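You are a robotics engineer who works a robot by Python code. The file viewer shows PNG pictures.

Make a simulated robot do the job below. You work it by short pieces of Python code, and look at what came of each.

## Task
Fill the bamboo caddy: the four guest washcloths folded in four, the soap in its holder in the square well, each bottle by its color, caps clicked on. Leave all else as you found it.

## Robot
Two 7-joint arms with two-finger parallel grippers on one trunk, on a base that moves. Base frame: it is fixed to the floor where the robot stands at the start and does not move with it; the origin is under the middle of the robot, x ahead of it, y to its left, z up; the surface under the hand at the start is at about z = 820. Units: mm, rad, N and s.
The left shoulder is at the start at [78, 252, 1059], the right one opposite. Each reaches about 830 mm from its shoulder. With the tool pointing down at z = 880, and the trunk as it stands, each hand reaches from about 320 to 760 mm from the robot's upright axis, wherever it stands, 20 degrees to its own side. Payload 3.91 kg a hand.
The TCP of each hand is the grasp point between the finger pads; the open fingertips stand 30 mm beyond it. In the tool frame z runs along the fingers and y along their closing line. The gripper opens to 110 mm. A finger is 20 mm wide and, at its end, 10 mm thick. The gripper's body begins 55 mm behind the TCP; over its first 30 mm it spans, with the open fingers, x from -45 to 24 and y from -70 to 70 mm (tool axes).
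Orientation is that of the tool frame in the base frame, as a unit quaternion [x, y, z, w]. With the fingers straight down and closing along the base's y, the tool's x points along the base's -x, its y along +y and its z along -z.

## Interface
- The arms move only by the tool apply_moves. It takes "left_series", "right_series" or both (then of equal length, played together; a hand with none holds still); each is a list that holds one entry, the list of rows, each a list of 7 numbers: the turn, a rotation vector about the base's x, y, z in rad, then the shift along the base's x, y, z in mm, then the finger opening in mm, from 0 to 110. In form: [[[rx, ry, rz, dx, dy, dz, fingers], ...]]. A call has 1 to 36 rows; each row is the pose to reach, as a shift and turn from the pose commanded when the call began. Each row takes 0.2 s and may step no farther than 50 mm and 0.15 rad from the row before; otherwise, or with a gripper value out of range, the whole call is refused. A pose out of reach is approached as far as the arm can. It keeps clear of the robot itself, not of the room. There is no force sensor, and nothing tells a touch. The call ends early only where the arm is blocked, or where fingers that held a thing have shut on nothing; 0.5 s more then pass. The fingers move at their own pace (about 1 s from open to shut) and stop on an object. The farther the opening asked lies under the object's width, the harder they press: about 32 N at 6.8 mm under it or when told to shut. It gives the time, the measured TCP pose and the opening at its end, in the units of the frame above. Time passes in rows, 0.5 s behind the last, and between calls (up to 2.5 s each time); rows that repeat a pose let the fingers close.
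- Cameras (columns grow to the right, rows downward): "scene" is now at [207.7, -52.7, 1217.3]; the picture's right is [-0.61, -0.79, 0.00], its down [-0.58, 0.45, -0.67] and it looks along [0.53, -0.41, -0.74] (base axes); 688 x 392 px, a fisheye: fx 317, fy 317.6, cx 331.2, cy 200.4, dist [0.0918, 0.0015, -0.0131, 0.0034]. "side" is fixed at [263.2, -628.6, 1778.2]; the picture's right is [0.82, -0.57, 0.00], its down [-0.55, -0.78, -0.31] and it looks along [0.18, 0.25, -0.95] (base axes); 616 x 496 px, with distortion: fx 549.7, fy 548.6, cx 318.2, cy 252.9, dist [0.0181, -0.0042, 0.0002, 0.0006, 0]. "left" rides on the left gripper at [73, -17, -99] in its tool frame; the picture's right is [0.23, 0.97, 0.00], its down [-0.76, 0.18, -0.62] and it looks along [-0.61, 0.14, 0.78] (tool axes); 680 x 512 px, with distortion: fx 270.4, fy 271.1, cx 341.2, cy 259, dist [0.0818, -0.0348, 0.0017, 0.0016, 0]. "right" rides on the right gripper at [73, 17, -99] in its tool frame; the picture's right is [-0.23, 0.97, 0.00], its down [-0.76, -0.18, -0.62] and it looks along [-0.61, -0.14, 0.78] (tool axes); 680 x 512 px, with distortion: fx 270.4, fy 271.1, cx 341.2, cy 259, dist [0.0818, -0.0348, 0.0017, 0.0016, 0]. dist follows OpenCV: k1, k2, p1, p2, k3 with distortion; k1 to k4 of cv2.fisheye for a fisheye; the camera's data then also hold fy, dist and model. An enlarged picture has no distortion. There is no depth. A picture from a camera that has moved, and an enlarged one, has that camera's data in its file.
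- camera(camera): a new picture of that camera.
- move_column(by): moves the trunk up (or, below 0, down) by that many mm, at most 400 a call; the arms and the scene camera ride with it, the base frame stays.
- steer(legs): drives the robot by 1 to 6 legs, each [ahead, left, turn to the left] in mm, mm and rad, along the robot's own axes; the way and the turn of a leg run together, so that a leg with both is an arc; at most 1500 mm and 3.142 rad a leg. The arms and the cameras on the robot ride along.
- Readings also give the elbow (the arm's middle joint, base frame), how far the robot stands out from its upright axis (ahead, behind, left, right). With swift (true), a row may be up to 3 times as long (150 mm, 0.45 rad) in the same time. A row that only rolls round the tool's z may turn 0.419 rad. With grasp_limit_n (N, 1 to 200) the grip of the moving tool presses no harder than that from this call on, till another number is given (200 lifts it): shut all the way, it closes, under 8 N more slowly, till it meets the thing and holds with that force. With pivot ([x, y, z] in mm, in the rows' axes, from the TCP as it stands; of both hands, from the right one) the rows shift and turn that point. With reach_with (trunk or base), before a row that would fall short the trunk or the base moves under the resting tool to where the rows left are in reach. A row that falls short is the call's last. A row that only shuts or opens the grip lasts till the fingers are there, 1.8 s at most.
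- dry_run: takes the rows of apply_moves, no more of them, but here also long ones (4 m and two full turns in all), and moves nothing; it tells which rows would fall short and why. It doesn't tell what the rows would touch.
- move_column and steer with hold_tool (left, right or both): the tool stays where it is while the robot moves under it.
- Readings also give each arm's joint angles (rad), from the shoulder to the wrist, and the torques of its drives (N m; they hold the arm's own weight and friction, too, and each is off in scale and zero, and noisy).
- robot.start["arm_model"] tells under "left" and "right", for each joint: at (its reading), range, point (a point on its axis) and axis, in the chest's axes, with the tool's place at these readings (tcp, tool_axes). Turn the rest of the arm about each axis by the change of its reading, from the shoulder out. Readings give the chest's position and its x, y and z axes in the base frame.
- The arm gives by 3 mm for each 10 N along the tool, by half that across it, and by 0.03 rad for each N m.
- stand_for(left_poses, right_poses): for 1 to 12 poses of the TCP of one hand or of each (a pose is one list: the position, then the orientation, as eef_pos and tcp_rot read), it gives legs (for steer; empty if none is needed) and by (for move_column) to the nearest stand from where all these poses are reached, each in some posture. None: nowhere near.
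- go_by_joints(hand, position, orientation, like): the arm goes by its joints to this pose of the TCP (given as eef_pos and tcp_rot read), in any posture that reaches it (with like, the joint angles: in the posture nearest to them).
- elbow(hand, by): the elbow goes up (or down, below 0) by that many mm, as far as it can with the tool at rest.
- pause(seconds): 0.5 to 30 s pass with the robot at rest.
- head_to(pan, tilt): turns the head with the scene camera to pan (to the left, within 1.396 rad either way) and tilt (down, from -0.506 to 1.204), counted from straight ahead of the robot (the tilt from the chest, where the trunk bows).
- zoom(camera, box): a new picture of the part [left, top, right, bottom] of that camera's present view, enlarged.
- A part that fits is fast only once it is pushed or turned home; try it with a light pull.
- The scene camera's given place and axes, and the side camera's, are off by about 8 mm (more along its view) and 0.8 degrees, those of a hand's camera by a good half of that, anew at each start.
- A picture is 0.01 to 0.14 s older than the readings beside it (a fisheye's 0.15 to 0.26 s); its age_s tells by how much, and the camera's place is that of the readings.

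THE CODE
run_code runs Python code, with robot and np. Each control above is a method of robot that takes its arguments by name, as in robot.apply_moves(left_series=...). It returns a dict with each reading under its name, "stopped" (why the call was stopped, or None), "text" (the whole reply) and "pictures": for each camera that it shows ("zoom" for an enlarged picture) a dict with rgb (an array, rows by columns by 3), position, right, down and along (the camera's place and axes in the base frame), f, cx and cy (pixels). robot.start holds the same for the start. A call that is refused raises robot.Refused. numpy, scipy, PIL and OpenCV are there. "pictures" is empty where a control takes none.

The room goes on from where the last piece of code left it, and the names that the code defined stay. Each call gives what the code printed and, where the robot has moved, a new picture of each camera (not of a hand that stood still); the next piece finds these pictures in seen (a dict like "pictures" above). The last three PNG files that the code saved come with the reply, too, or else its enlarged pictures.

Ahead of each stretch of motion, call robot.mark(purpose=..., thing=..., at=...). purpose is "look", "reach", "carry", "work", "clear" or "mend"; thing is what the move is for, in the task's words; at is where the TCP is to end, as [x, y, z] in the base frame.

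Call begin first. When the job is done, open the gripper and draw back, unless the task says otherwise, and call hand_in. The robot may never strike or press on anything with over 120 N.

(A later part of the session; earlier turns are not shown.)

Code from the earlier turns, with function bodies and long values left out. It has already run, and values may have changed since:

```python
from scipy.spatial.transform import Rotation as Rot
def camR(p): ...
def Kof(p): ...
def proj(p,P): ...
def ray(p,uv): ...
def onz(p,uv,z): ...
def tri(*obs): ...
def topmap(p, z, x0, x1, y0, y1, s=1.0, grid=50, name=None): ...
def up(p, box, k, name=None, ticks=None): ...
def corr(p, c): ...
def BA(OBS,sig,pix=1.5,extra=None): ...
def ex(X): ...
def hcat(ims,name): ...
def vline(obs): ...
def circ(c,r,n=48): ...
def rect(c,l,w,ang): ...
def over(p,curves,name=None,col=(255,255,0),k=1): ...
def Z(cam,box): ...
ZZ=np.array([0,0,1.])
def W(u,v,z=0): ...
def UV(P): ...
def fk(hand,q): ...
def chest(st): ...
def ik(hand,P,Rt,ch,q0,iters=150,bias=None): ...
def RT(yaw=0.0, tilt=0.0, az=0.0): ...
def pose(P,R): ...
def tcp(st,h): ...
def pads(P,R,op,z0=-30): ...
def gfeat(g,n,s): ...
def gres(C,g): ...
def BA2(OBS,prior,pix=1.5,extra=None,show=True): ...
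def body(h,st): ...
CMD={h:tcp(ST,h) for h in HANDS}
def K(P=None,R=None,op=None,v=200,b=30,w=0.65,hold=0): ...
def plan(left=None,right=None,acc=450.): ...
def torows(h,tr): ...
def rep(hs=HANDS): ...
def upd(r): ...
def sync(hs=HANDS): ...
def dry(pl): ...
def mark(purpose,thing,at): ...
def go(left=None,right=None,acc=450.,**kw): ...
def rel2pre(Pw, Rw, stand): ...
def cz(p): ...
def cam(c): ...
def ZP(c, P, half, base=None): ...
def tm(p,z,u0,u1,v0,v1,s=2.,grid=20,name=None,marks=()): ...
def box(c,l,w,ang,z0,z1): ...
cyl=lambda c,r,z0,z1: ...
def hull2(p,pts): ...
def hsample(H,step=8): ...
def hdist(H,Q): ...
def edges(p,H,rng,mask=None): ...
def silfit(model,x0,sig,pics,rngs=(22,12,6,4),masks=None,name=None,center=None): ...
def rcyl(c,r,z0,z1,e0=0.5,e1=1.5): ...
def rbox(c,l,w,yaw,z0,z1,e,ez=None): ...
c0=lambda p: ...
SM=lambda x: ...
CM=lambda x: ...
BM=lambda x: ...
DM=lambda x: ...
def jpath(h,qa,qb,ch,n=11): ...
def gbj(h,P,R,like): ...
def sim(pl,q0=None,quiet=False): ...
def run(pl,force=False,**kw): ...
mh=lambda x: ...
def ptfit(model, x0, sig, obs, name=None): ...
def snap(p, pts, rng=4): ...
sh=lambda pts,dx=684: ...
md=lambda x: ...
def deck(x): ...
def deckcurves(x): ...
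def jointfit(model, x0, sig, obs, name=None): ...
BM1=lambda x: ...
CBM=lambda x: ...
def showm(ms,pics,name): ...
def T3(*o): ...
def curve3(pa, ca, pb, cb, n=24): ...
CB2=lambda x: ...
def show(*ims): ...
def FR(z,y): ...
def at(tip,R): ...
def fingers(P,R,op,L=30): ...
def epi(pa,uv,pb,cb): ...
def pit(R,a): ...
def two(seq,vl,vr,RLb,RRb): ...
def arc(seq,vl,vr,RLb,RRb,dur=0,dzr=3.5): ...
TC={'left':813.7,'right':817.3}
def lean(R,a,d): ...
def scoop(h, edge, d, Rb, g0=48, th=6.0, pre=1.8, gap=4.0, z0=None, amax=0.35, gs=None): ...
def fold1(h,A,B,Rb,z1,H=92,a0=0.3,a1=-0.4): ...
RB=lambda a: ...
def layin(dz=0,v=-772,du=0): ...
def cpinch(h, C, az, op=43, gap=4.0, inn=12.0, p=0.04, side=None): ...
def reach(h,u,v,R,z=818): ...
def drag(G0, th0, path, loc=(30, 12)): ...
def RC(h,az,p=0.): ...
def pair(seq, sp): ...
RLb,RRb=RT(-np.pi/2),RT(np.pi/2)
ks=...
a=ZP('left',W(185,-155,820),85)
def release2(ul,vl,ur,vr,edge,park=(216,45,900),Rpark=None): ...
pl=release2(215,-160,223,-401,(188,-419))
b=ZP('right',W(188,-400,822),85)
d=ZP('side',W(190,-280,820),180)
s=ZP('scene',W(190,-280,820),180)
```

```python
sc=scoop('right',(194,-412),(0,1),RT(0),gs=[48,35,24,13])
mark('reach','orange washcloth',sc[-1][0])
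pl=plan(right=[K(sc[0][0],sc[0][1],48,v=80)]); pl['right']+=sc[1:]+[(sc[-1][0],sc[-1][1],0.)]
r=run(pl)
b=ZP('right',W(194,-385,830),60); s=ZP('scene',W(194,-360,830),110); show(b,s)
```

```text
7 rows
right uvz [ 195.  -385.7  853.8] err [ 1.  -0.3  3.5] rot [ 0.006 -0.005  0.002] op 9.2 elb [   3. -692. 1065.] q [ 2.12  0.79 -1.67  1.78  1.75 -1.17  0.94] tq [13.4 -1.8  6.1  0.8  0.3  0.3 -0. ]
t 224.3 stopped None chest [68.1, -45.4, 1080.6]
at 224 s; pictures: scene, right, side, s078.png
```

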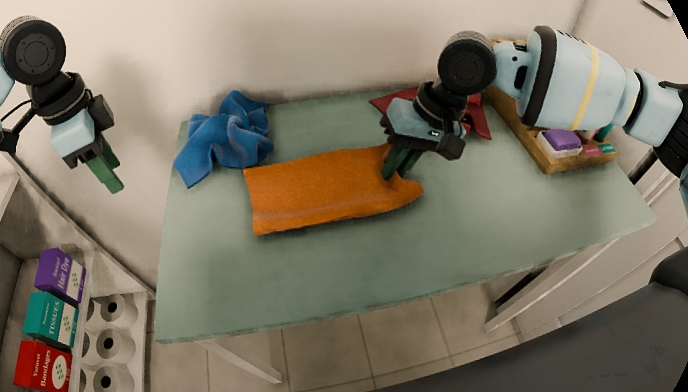

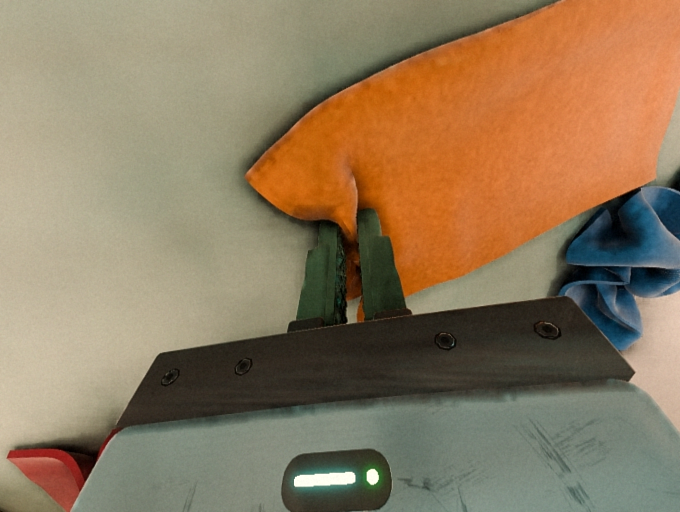

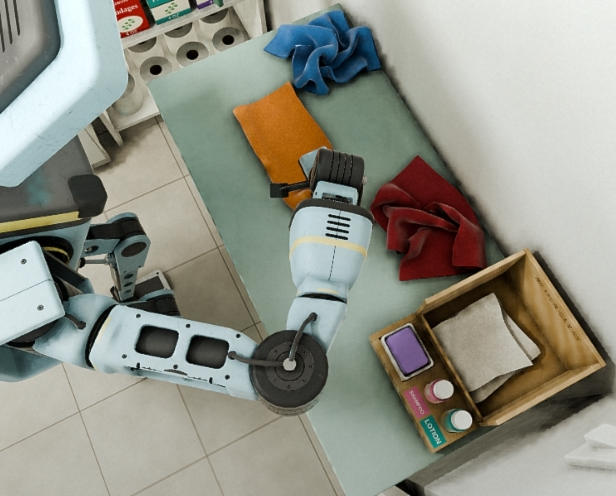

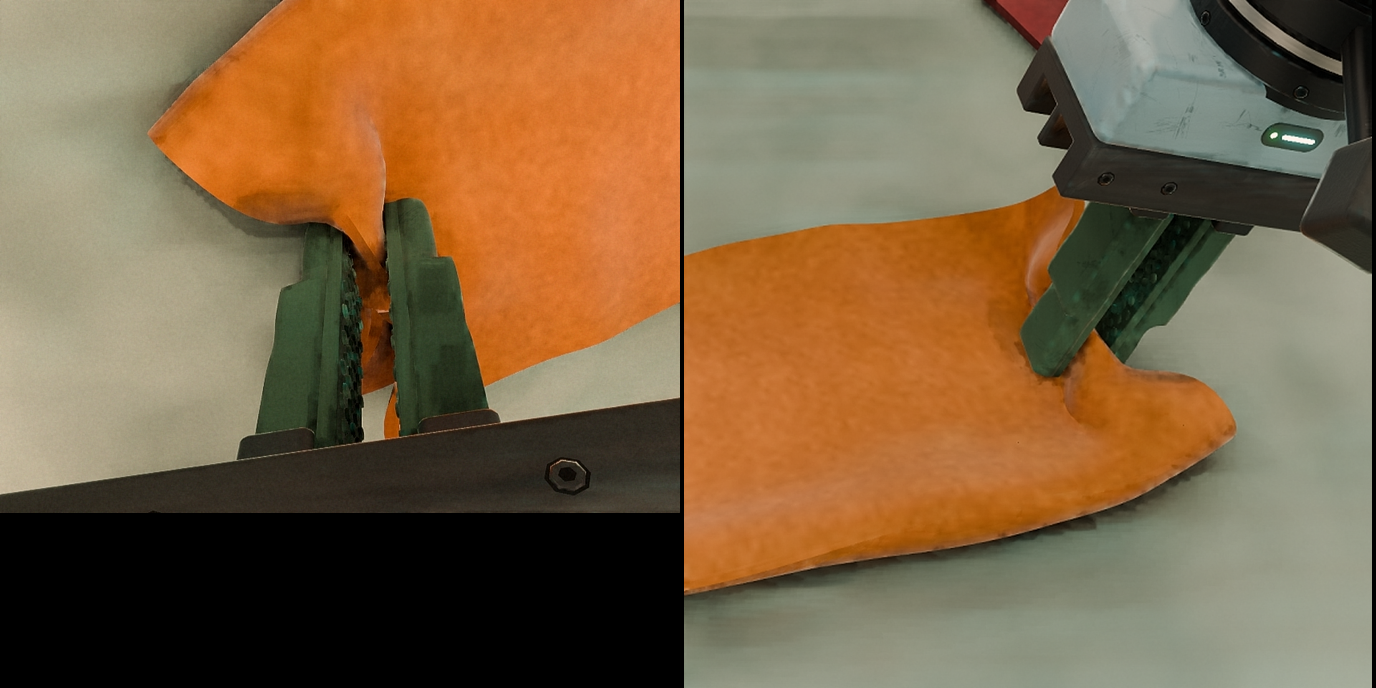

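```python
b=ZP('right',W(196,-380,828),26); b2=ZP('right',W(240,-385,825),30); show(b,b2)
s=ZP('scene',W(180,-390,825),50); d=ZP('side',W(170,-390,825),70); show(s,d)
```

```text
at 224 s; pictures: s079.png, s080.png
```

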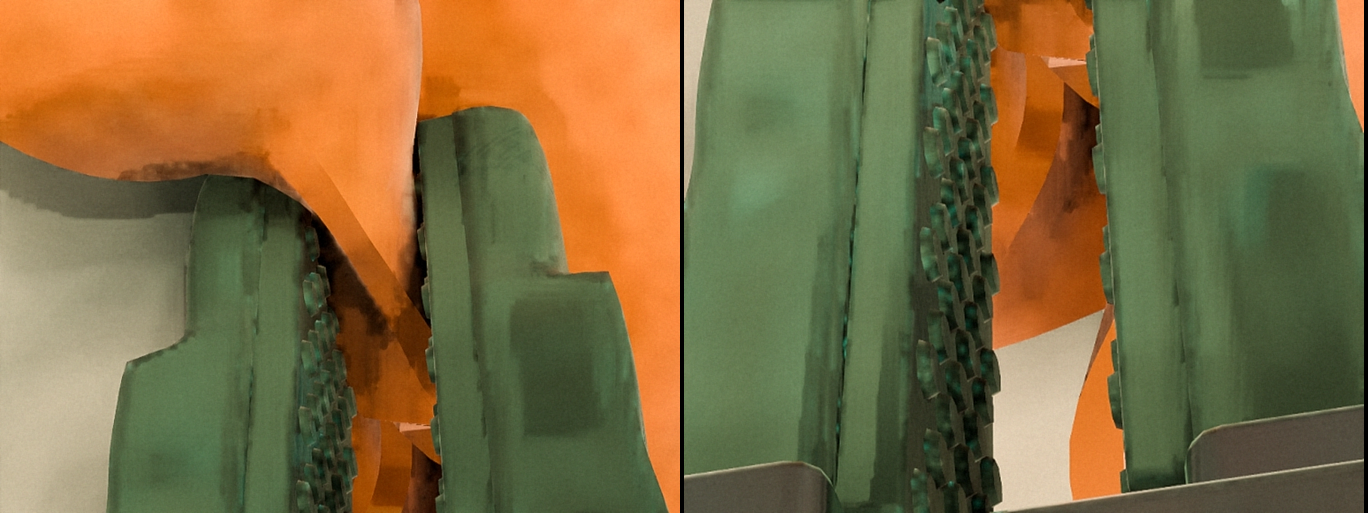

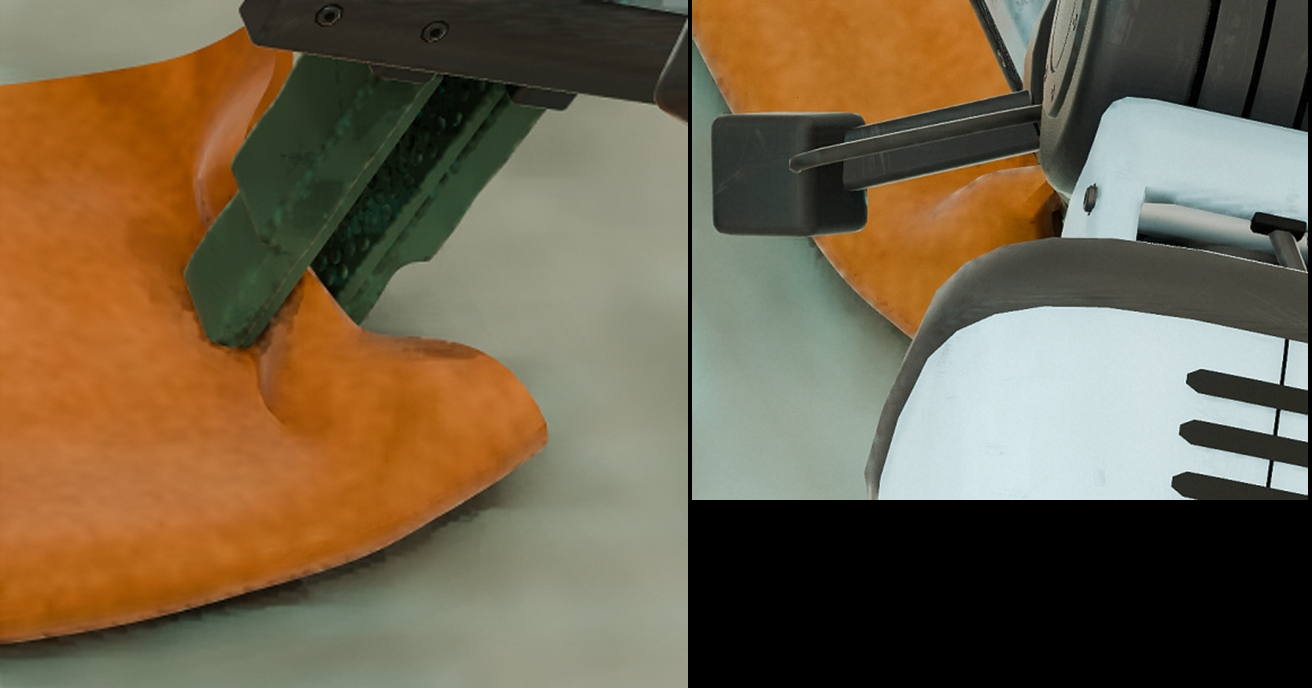

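```python
d=ZP('side',W(190,-220,820),120); b=ZP('right',W(190,-190,822),90)
show(tm(d,822,100,280,-300,-110,s=3,grid=10),tm(b,TC['right']+6,100,280,-300,-110,s=3,grid=10))
```

```text
at 224 s; pictures: s081.png
```

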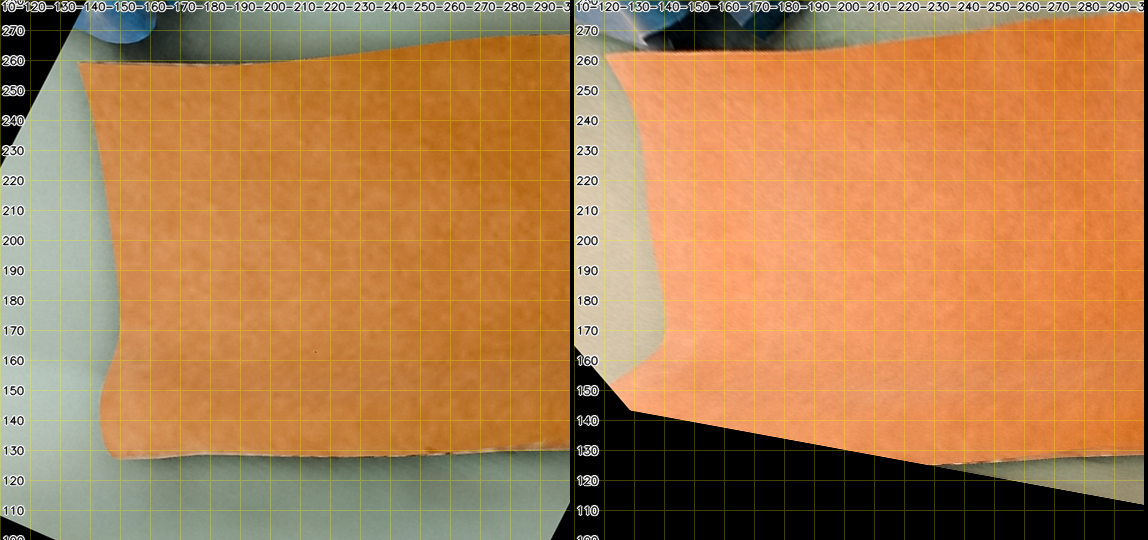

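```python
ks=fold1('right',(194,-376),(192,-186),RT(0),840)
mark('work','orange washcloth',ks[-1]['P'])
pl=plan(right=ks); sim(pl); r=run(pl)
b=ZP('right',W(190,-215,830),100); s=ZP('scene',W(190,-215,830),120); show(b,s)
show(tm(b,TC['right']+14,100,290,-310,-110,s=3,grid=10),tm(s,828,100,290,-310,-110,s=3,grid=10))
```

```text
sim right 16 rows; elbow min [   6. -689. 1070.] max [  74. -373. 1146.] wrist max u 194 min v -445 q [ 2.27 -0.23 -1.89  1.06  1.73 -1.72  1.24] margin [0.59 0.17 0.68 0.73 1.07 0.29 1.73] err 0.001 
16 rows
right uvz [ 192.  -172.5  870. ] err [ 0.1  0.6 -0.4] rot [0.005 0.002 0.006] op 7.8 elb [  63. -375. 1104.] q [ 2.26 -0.22 -1.87  1.06  1.72 -1.72  1.23] tq [20.2  1.6  5.7 -1.5 -0.2 -0.5  0. ]
t 227.8 stopped None chest [68.5, -45.4, 1080.7]
at 228 s; pictures: scene, right, side, s082.png, s083.png
```

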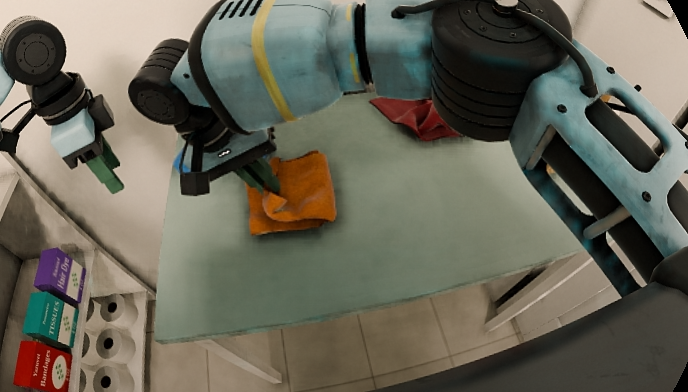

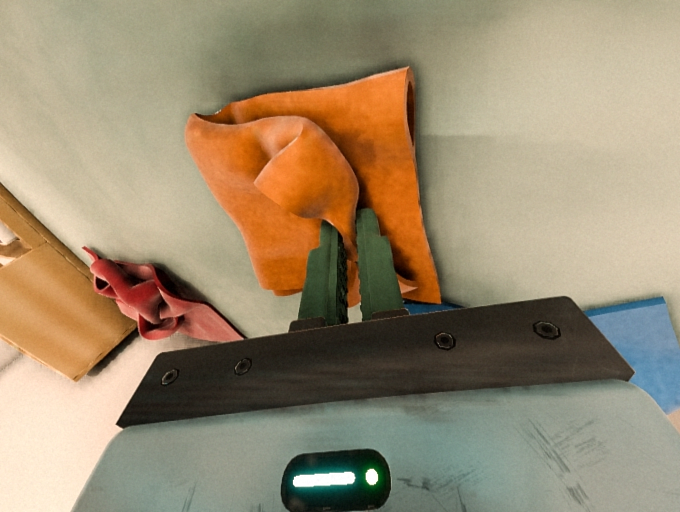

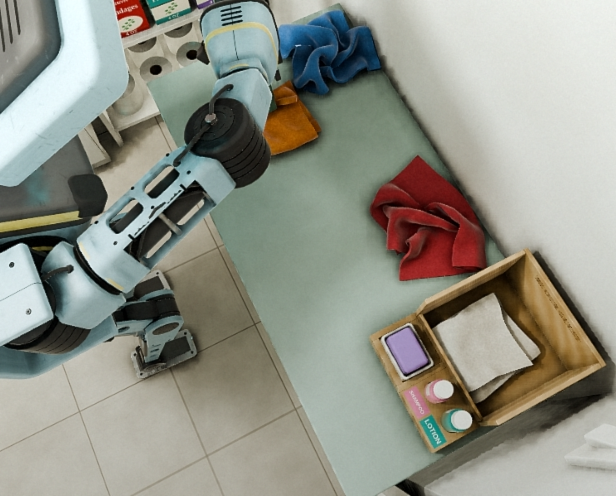

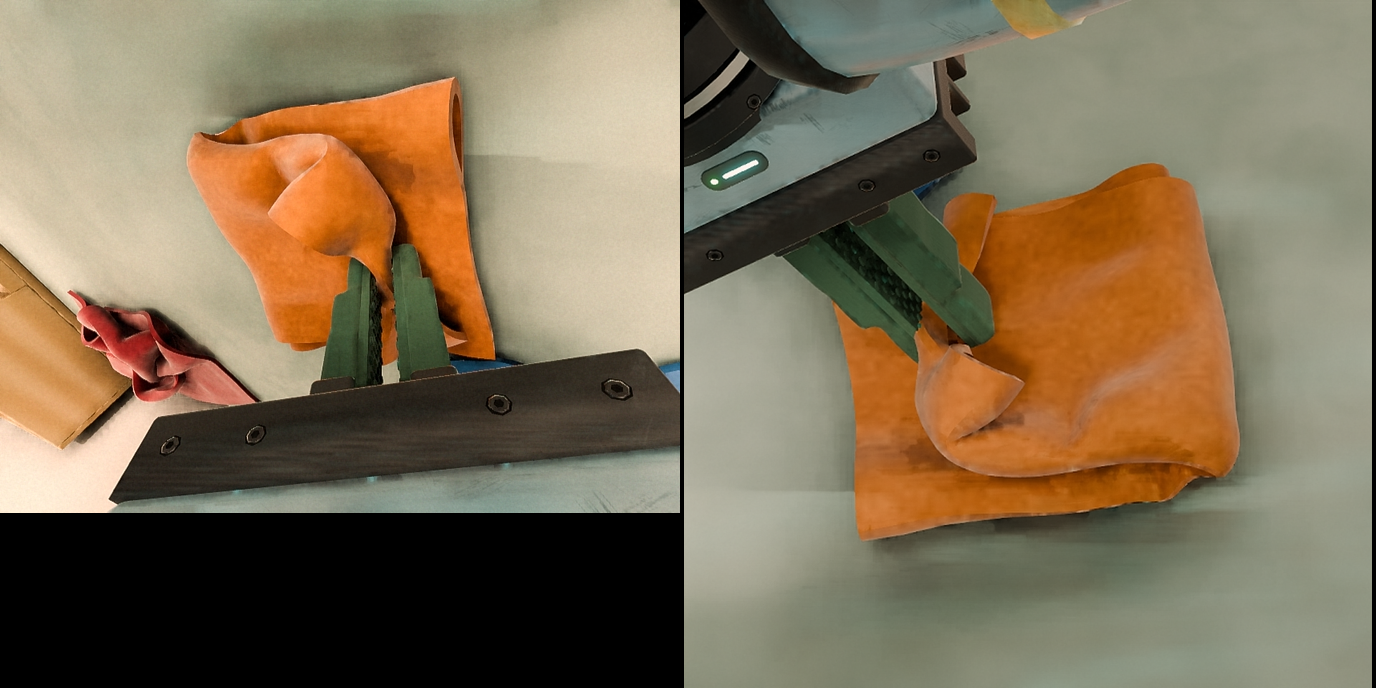

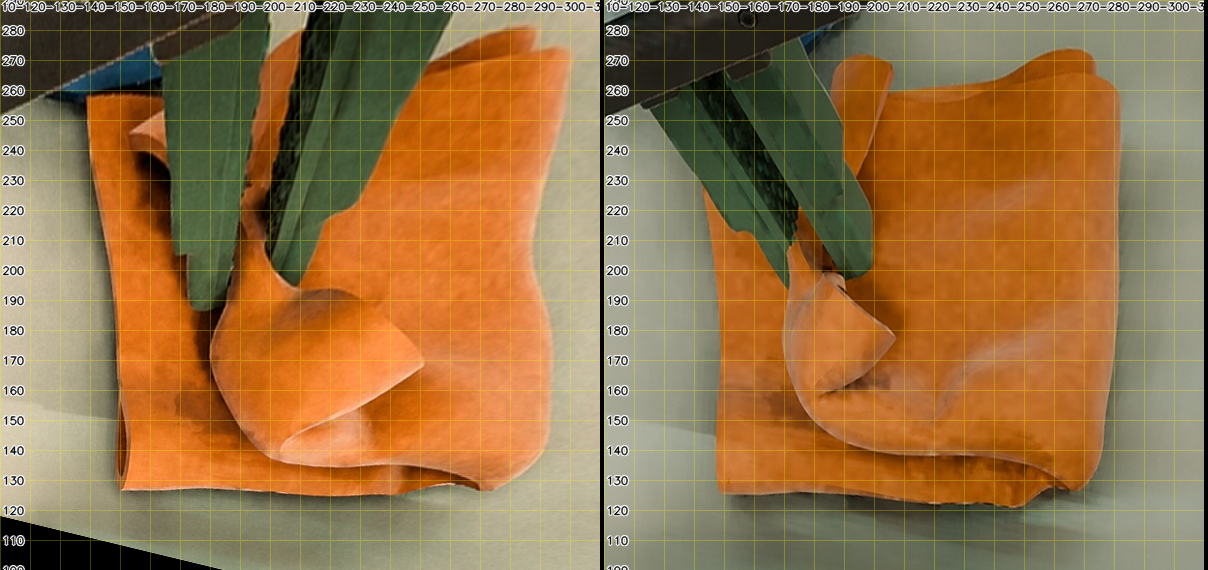

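```python
Rq=CMD['right'][1]
sc=scoop('right',(195,-283),(0,1),RT(0),g0=56,th=13,pre=1,amax=.45,gs=[56,43,31,22])
Rm=lean(RT(0),-0.3,(0,1))
mark('clear','orange washcloth',sc[0][0]+ZZ*50)
pl=plan(right=[K(at((192,-185,845),Rq),Rq,30,v=25,b=3),K(at((192,-176,900),Rm),Rm,40,v=130,b=25),K(sc[0][0]+ZZ*55,sc[0][1],56,w=.72)])
sim(pl); r=run(pl)
b=ZP('right',W(190,-215,830),100); s=ZP('scene',W(190,-215,830),120); show(b,s)
show(tm(b,TC['right']+14,100,290,-310,-110,s=3,grid=10),tm(s,828,100,290,-310,-110,s=3,grid=10))
```

```text
sim right 9 rows; elbow min [  61. -588. 1102.] max [  76. -374. 1136.] wrist max u 194 min v -309 q [ 2.23  0.43 -1.64  1.65  1.75 -1.32  1.21] margin [0.62 0.17 0.69 0.86 1.08 0.27 1.73] err 0.001 
9 rows
right uvz [ 195.3 -265.9  909.8] err [ 0.3  0.  -0.1] rot [ 0.005 -0.001  0.006] op 55.6 elb [  61. -588. 1105.] q [ 2.25  0.43 -1.66  1.65  1.77 -1.3   1.2 ] tq [20.  -0.3  8.1 -0.8  0.   0.2  0. ]
t 229.9 stopped None chest [68.8, -45.6, 1078.6]
at 230 s; pictures: scene, right, side, s084.png, s085.png
```

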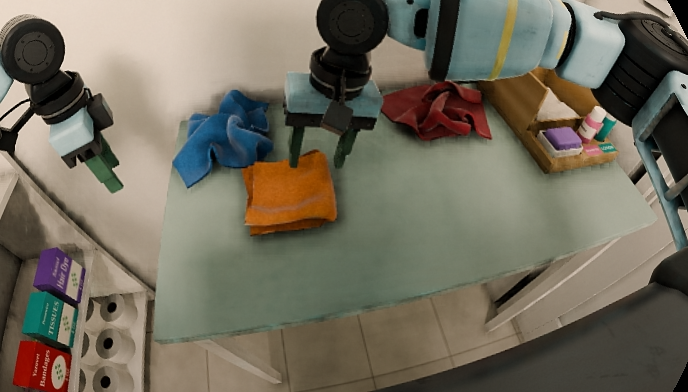

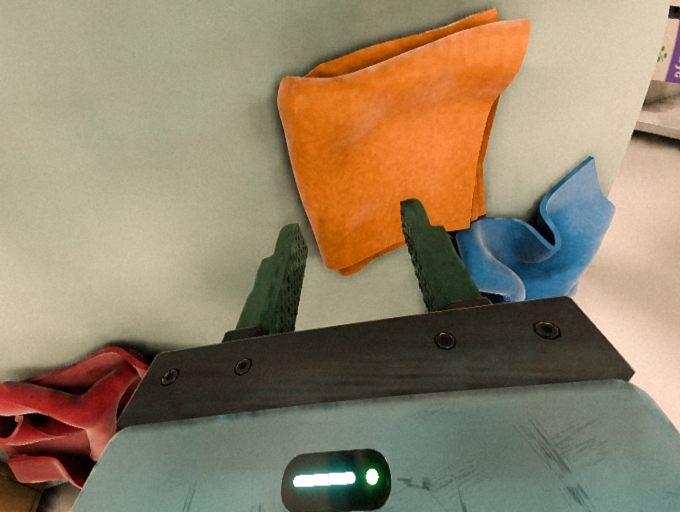

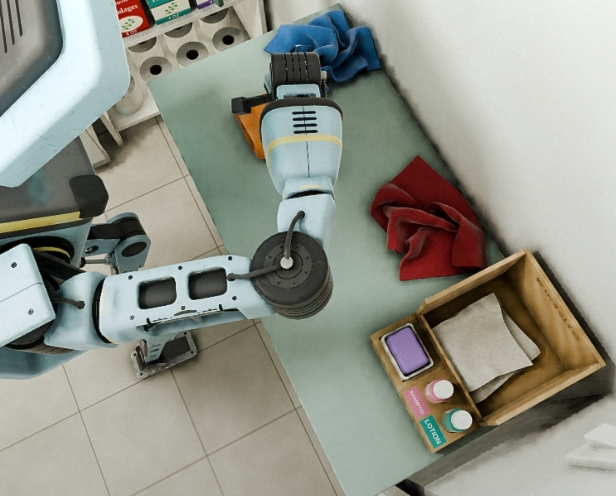

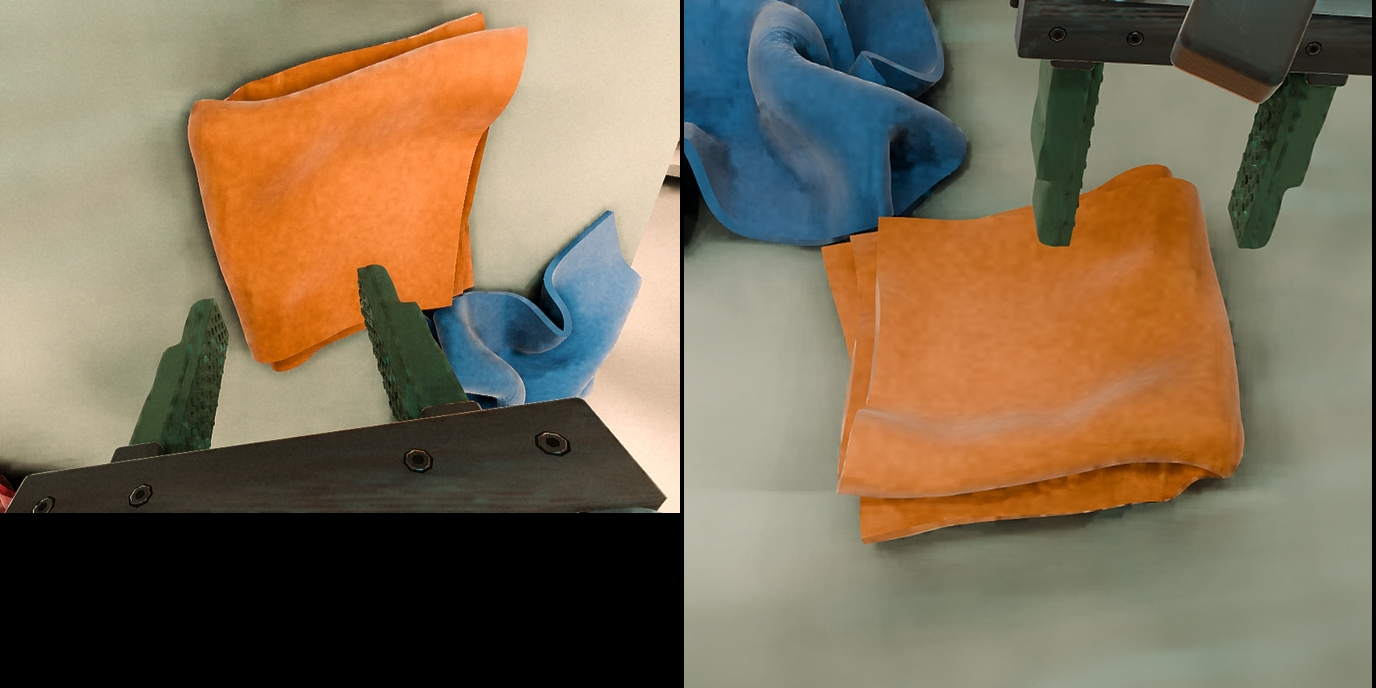

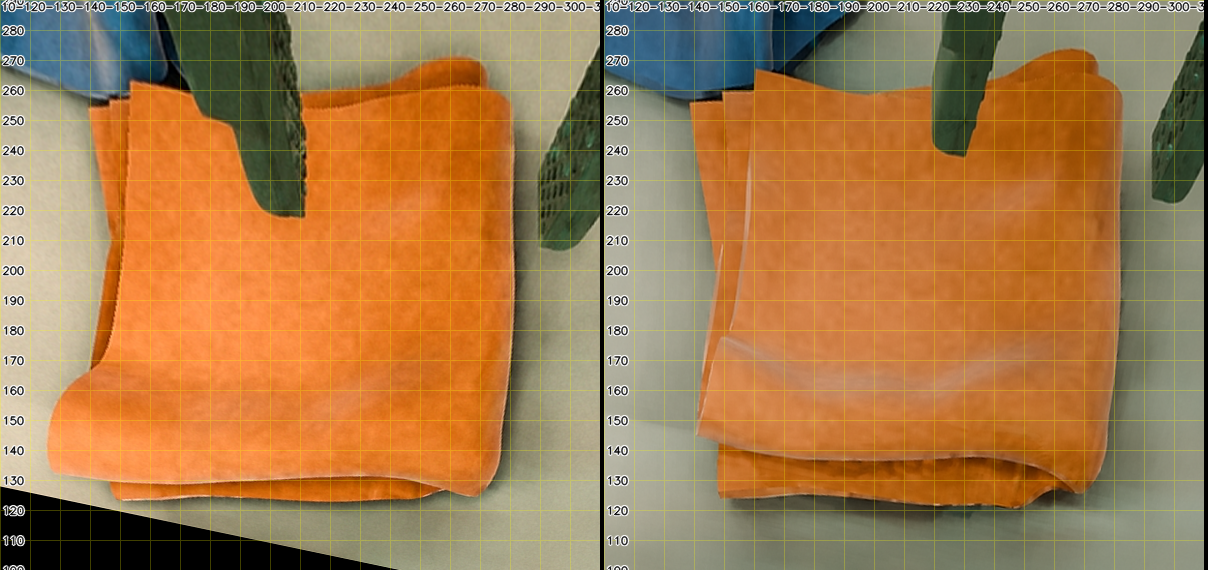

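```python
sc=scoop('right',(195,-282),(0,1),RT(0),g0=56,th=13,pre=1,amax=.45,gs=[56,43,31,22])
mark('reach','orange washcloth',sc[-1][0])
pl=plan(right=[K(sc[0][0],sc[0][1],56,v=100)]); pl['right']+=sc[1:]+[(sc[-1][0],sc[-1][1],0.)]
r=run(pl)
b=ZP('right',W(194,-235,835),80); s=ZP('scene',W(194,-225,835),110); show(b,s)
```

```text
8 rows
right uvz [ 195.9 -253.5  857.2] err [0.9 0.8 3. ] rot [ 0.01  -0.008  0.006] op 14.0 elb [  54. -611. 1053.] q [ 2.07  0.5  -1.63  1.69  1.7  -1.06  1.13] tq [16.1 -0.6  5.8  0.3 -0.  -0.2 -0. ]
t 232.1 stopped None chest [67.9, -45.4, 1081.4]
at 232 s; pictures: scene, right, side, s086.png
```

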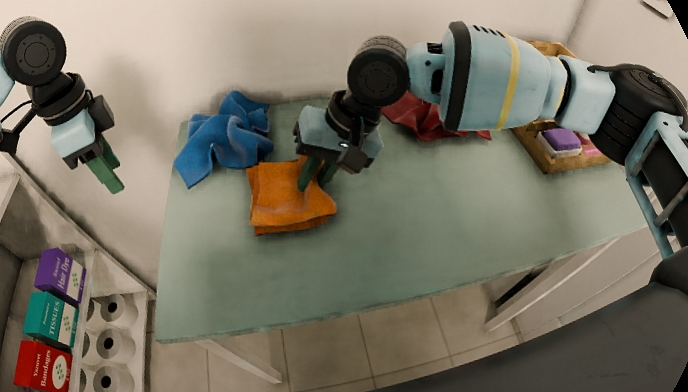

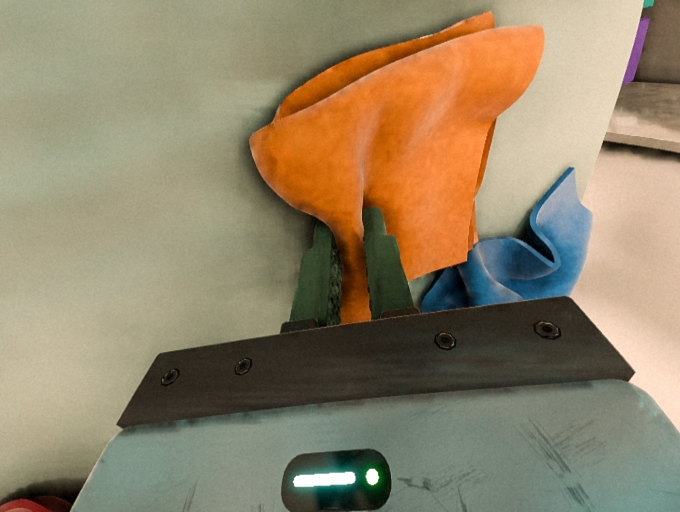

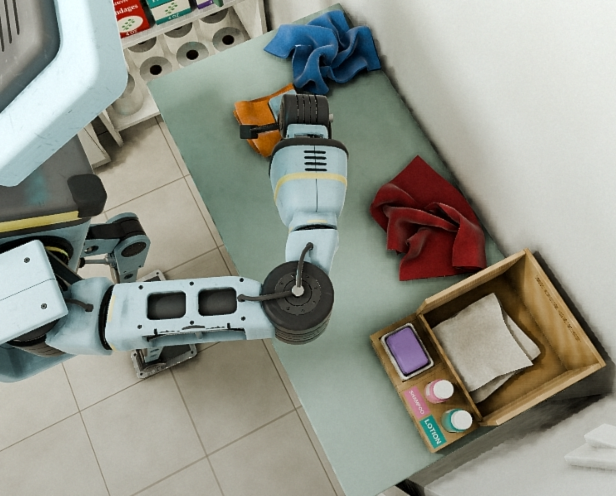

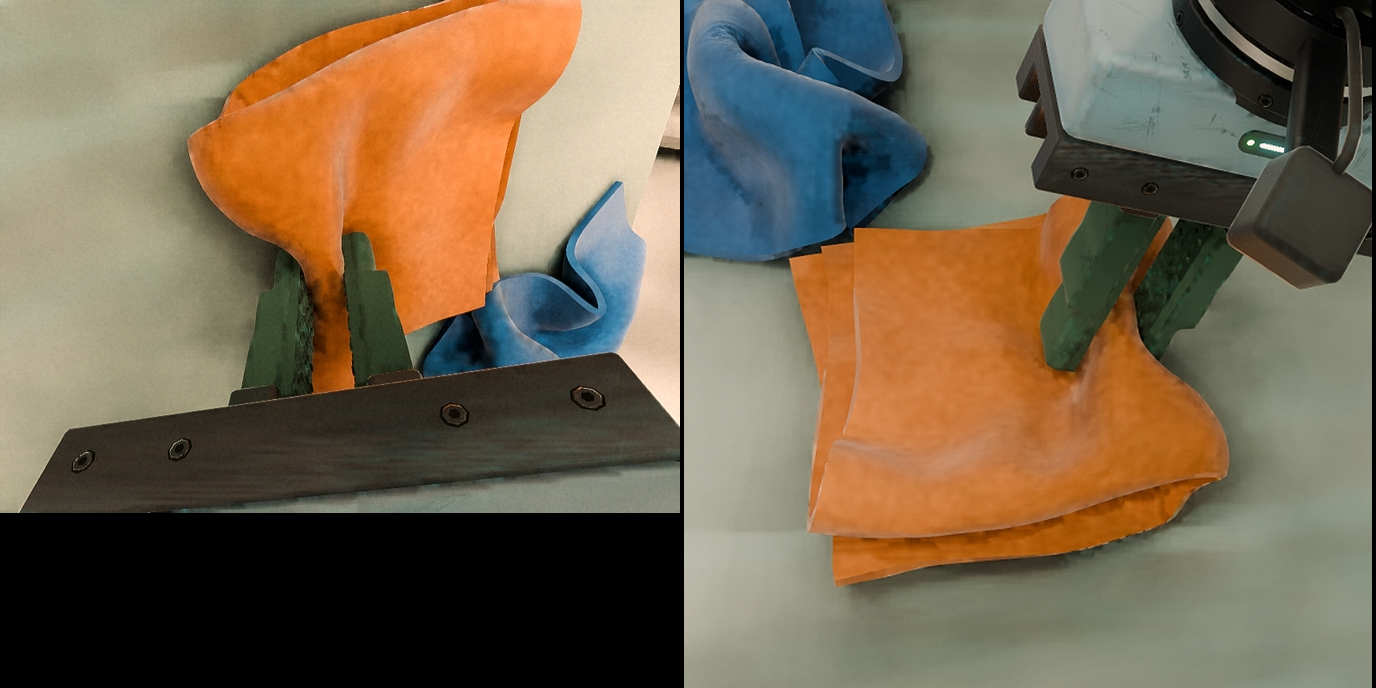

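```python
a=ZP('side',W(335,-775,845),95); b=ZP('scene',W(335,-775,845),85); show(a,b)
```

```text
at 232 s; pictures: s087.png
```

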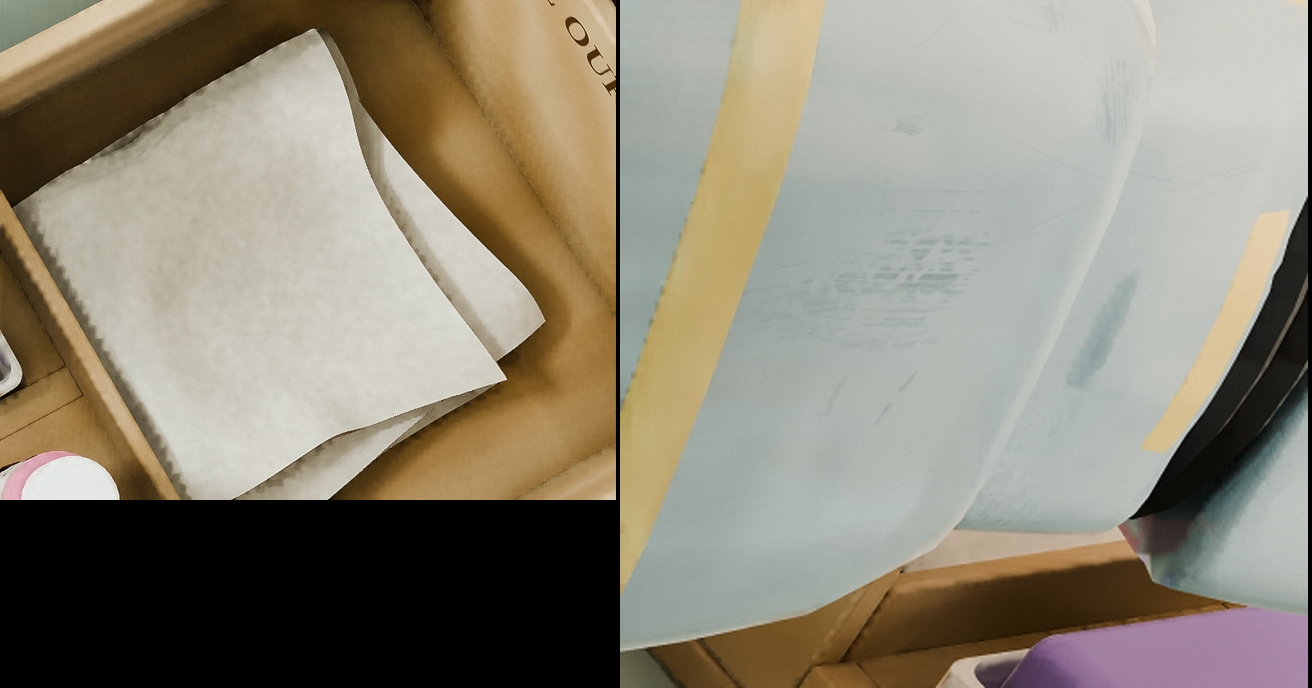

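```python
def carry(u0,v0,zt=1022,ue=345,pe=.42):
    R1=lean(RT(0),.3,(0,1)); R2=lean(RT(-.55),.15,(0.5,0.85)); R3=pit(RT(-1.3),.15)
    return plan(right=[K(at((u0+2,v0-2,915),R1),R1,v=130,b=40),K(at((u0+35,v0-150,1035),R2),R2,v=210,b=70),K(at((305,-660,1072),R3),R3,v=210,b=50),
        K(at((ue-12,-774,1070),RB(.25)),RB(.25),v=170,b=25),K(at((ue,-774,zt),RB(pe)),RB(pe),v=110)])
pl=carry(195,-240)
mark('carry','orange washcloth',at((303,-774,870),RB(.15)))
sim(pl); r=run(pl)
b=ZP('right',W(345,-770,900),130); s=ZP('scene',W(345,-770,930),130); show(b,s)
```

```text
sim right 22 rows; elbow min [ -40. -723. 1061.] max [  59. -592. 1184.] wrist max u 276 min v -773 q [ 2.49  0.92 -1.72  0.85  1.67 -1.4   1.5 ] margin [0.37 0.84 0.82 0.41 0.96 0.26 1.47] err 0.001 
22 rows
right uvz [ 332.  -773.7 1051.4] err [ 0.5  0.3 -0.7] rot [-0.006 -0.004  0.005] op 12.4 elb [ -41. -724. 1147.] q [ 2.5   0.92 -1.73  0.86  1.68 -1.4   1.5 ] tq [19.  -4.4  6.3 -0.2 -0.   0.7  0.1]
t 237.1 stopped None chest [68.7, -45.4, 1080.0]
at 238 s; pictures: scene, right, side, s088.png
```

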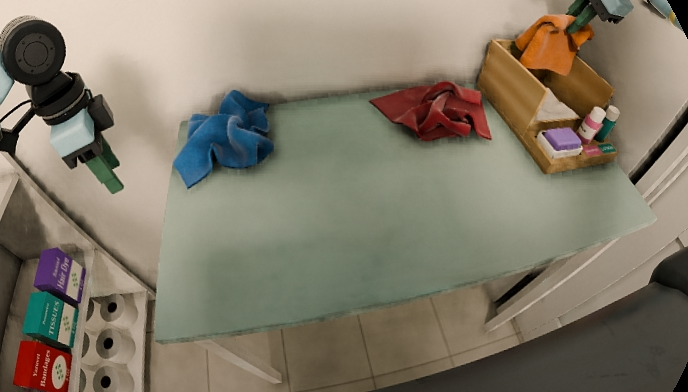

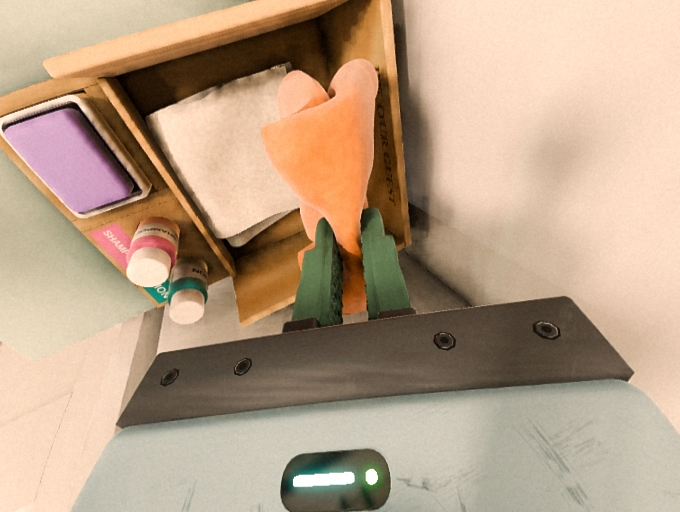

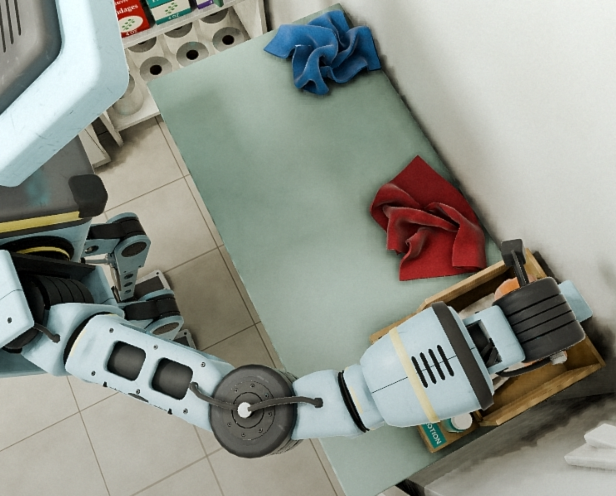

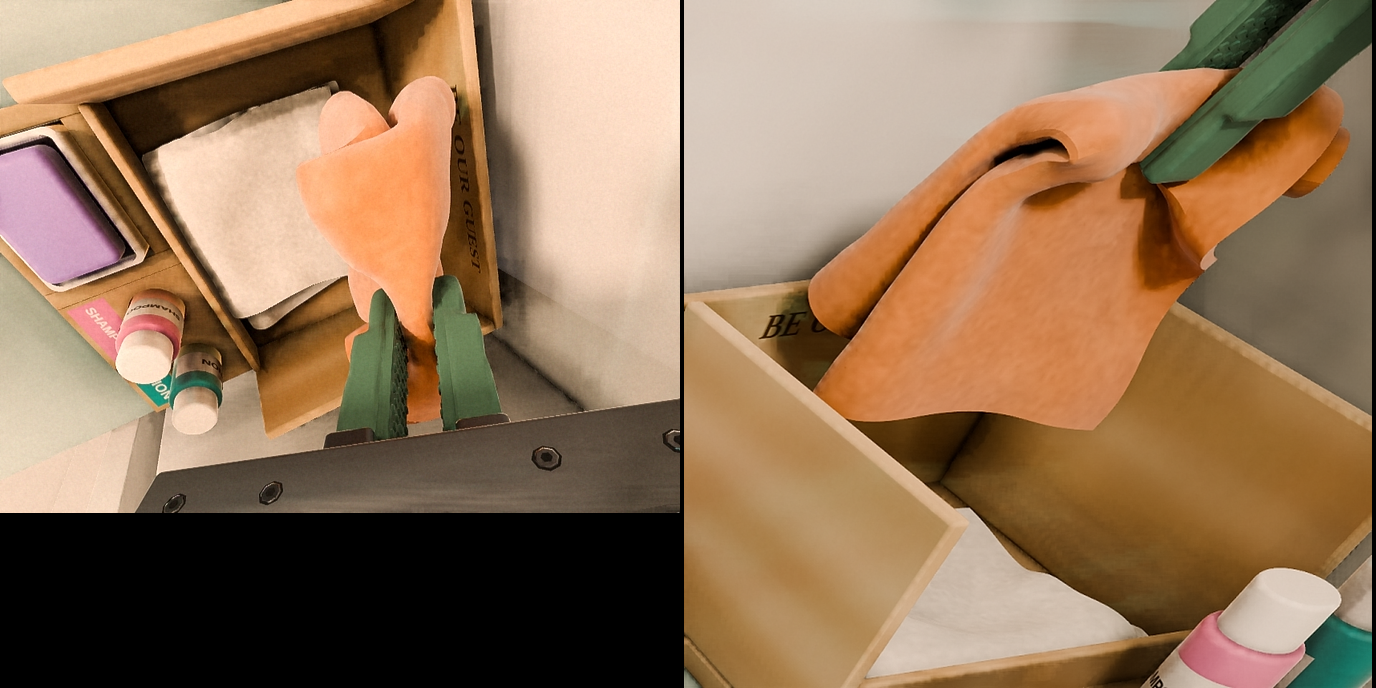

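```python
print('lower L',T3((s,(135,398)),(b,(348,97))))
print('upper L',T3((s,(128,290)),(b,(430,80))))
print('lower R',T3((s,(410,428)),(b,(350,355))))
print('white BL',T3((s,(283,508)),(a,(315,30))),T3((b,(332,83)),(a,(315,30))))
print('white FL',T3((b,(143,155)),(a,(15,207))))
print('white BR',T3((s,(462,635)),(a,(507,379))))
print('fold L',T3((s,(385,160)),(b,(299,165))))
s2=ZP('scene',W(345,-770,930),130); b2=ZP('right',W(365,-780,940),70); show(b2,s2)
```

```text
lower L (array([ 365.4, -709.1,  920.6]), [2.7, 2.7])
upper L (array([ 398.8, -709.9,  951. ]), [1.9, 1.9])
lower R (array([ 326.7, -847.8,  913.8]), [16.1, 16.1])
white BL (array([ 319.3, -727.8,  918.2]), [32.4, 32.4]) (array([ 387.2, -704.3,  823.2]), [2.1, 2.1])
white FL (array([ 251.8, -711.4,  842.6]), [2.3, 2.3])
white BR (array([ 319.1, -857.2,  851.3]), [49.7, 49.7])
fold L (array([ 318.2, -712.9, 1028.2]), [0.3, 0.3])
at 238 s; pictures: s089.png
```

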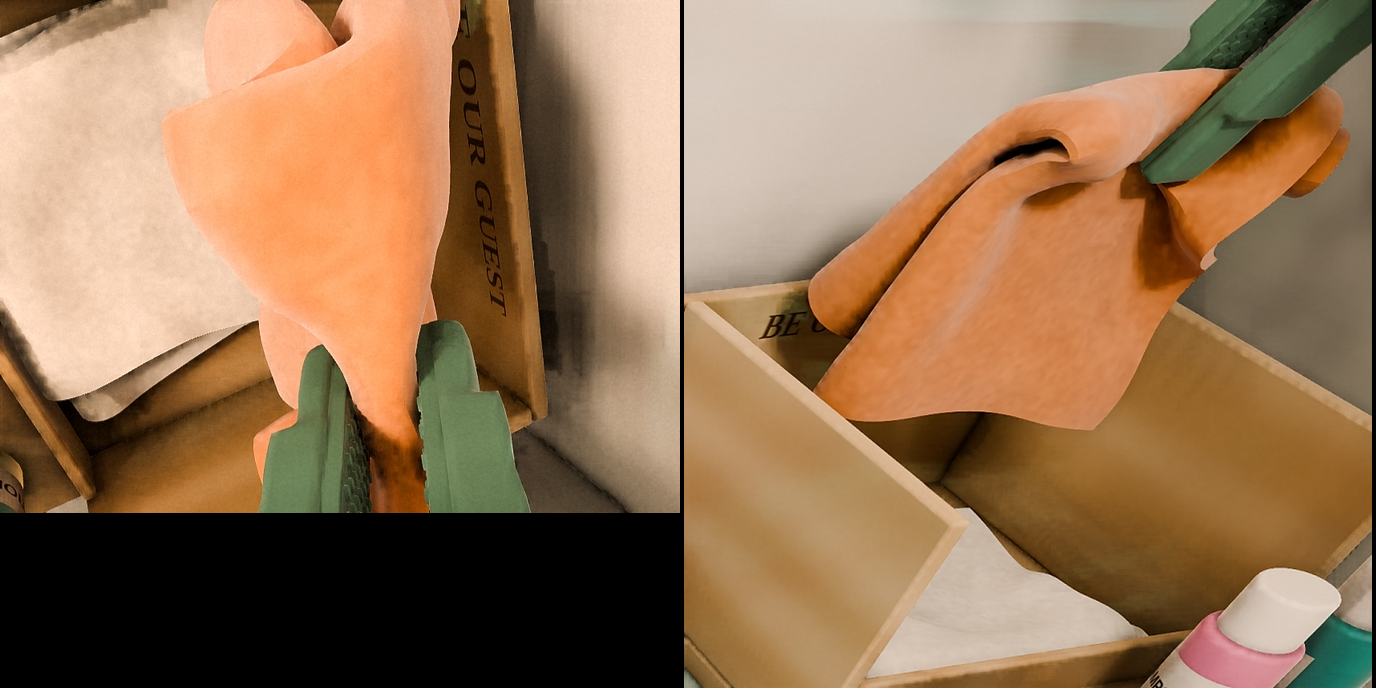

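```python
def onax(p,uv,ax,val):
    o=UV(p['position']); d=UV(np.array(p['position'])+ray(p,uv))-o; return (o+d*(val-o[ax])/d[ax]).round(1)
for q,u in (((283,508),381),((340,565),372),((365,572),386),((400,595),391),((462,635),396)): print(q,onax(s,q,0,u))
for v in (-825,-835,-845): print('lowR',onax(s,(410,428),1,v))
for v in (-770,-780): print('lowM',onax(s,(300,411),1,v))
print('floor back right',onax(s,(262,480),0,428),onax(s,(262,480),1,-873))
```

```text
(283, 508) [ 381.  -855.4  838.2]
(340, 565) [ 372.  -907.6  803.8]
(365, 572) [ 386.  -948.6  784.4]
(400, 595) [ 391.  -994.8  759.5]
(462, 635) [  396.  -1077.3   715.7]
lowR [ 327.5 -825.   912.8]
lowR [ 334.8 -835.   907.7]
lowR [ 342.1 -845.   902.6]
lowM [ 335.6 -770.   922.3]
lowM [ 343.8 -780.   916.9]
floor back right [ 428.  -888.4  822. ] [ 415.5 -873.   831.2]
at 238 s; pictures: none, as the robot has not moved
```

```python
def bay(seq,v=-774,**k0):
    return [K(at((u,v,z),RB(a)),RB(a),**{**dict(v=80,b=10),**kw}) for u,z,a,kw in seq]
pl=plan(right=bay([(358,984,.58,dict(v=110,b=20)),(392,966,.76,dict(b=10)),(397,959,.78,dict(v=50,b=4)),(386,953.5,.78,dict(v=60,b=6)),(361,948,.74,dict(v=70)),(338,936,.64,dict(v=70))]))
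sim(pl); r=run(pl); robot.pause(seconds=0.5)
b=ZP('right',W(355,-770,885),100); s=ZP('scene',W(345,-770,890),100); show(b,s)
```

```text
sim right 11 rows; elbow min [-103. -775. 1097.] max [ -48. -732. 1140.] wrist max u 249 min v -773 q [ 2.35  1.19 -1.75  1.3   1.57 -0.98  1.69] margin [0.49 1.36 0.82 0.89 1.19 0.66 1.31] err 0.001 
11 rows
right uvz [ 318.5 -773.5  962.7] err [0.2 0.5 0.2] rot [-0.    -0.008  0.006] op 12.4 elb [-104. -775. 1096.] q [ 2.31  1.2  -1.71  1.3   1.56 -0.98  1.69] tq [15.6 -2.8  8.1 -0.4  0.   0.5 -0. ]
t 240.2 stopped None chest [68.0, -45.4, 1082.7]
at 241 s; pictures: scene, right, side, s090.png
```

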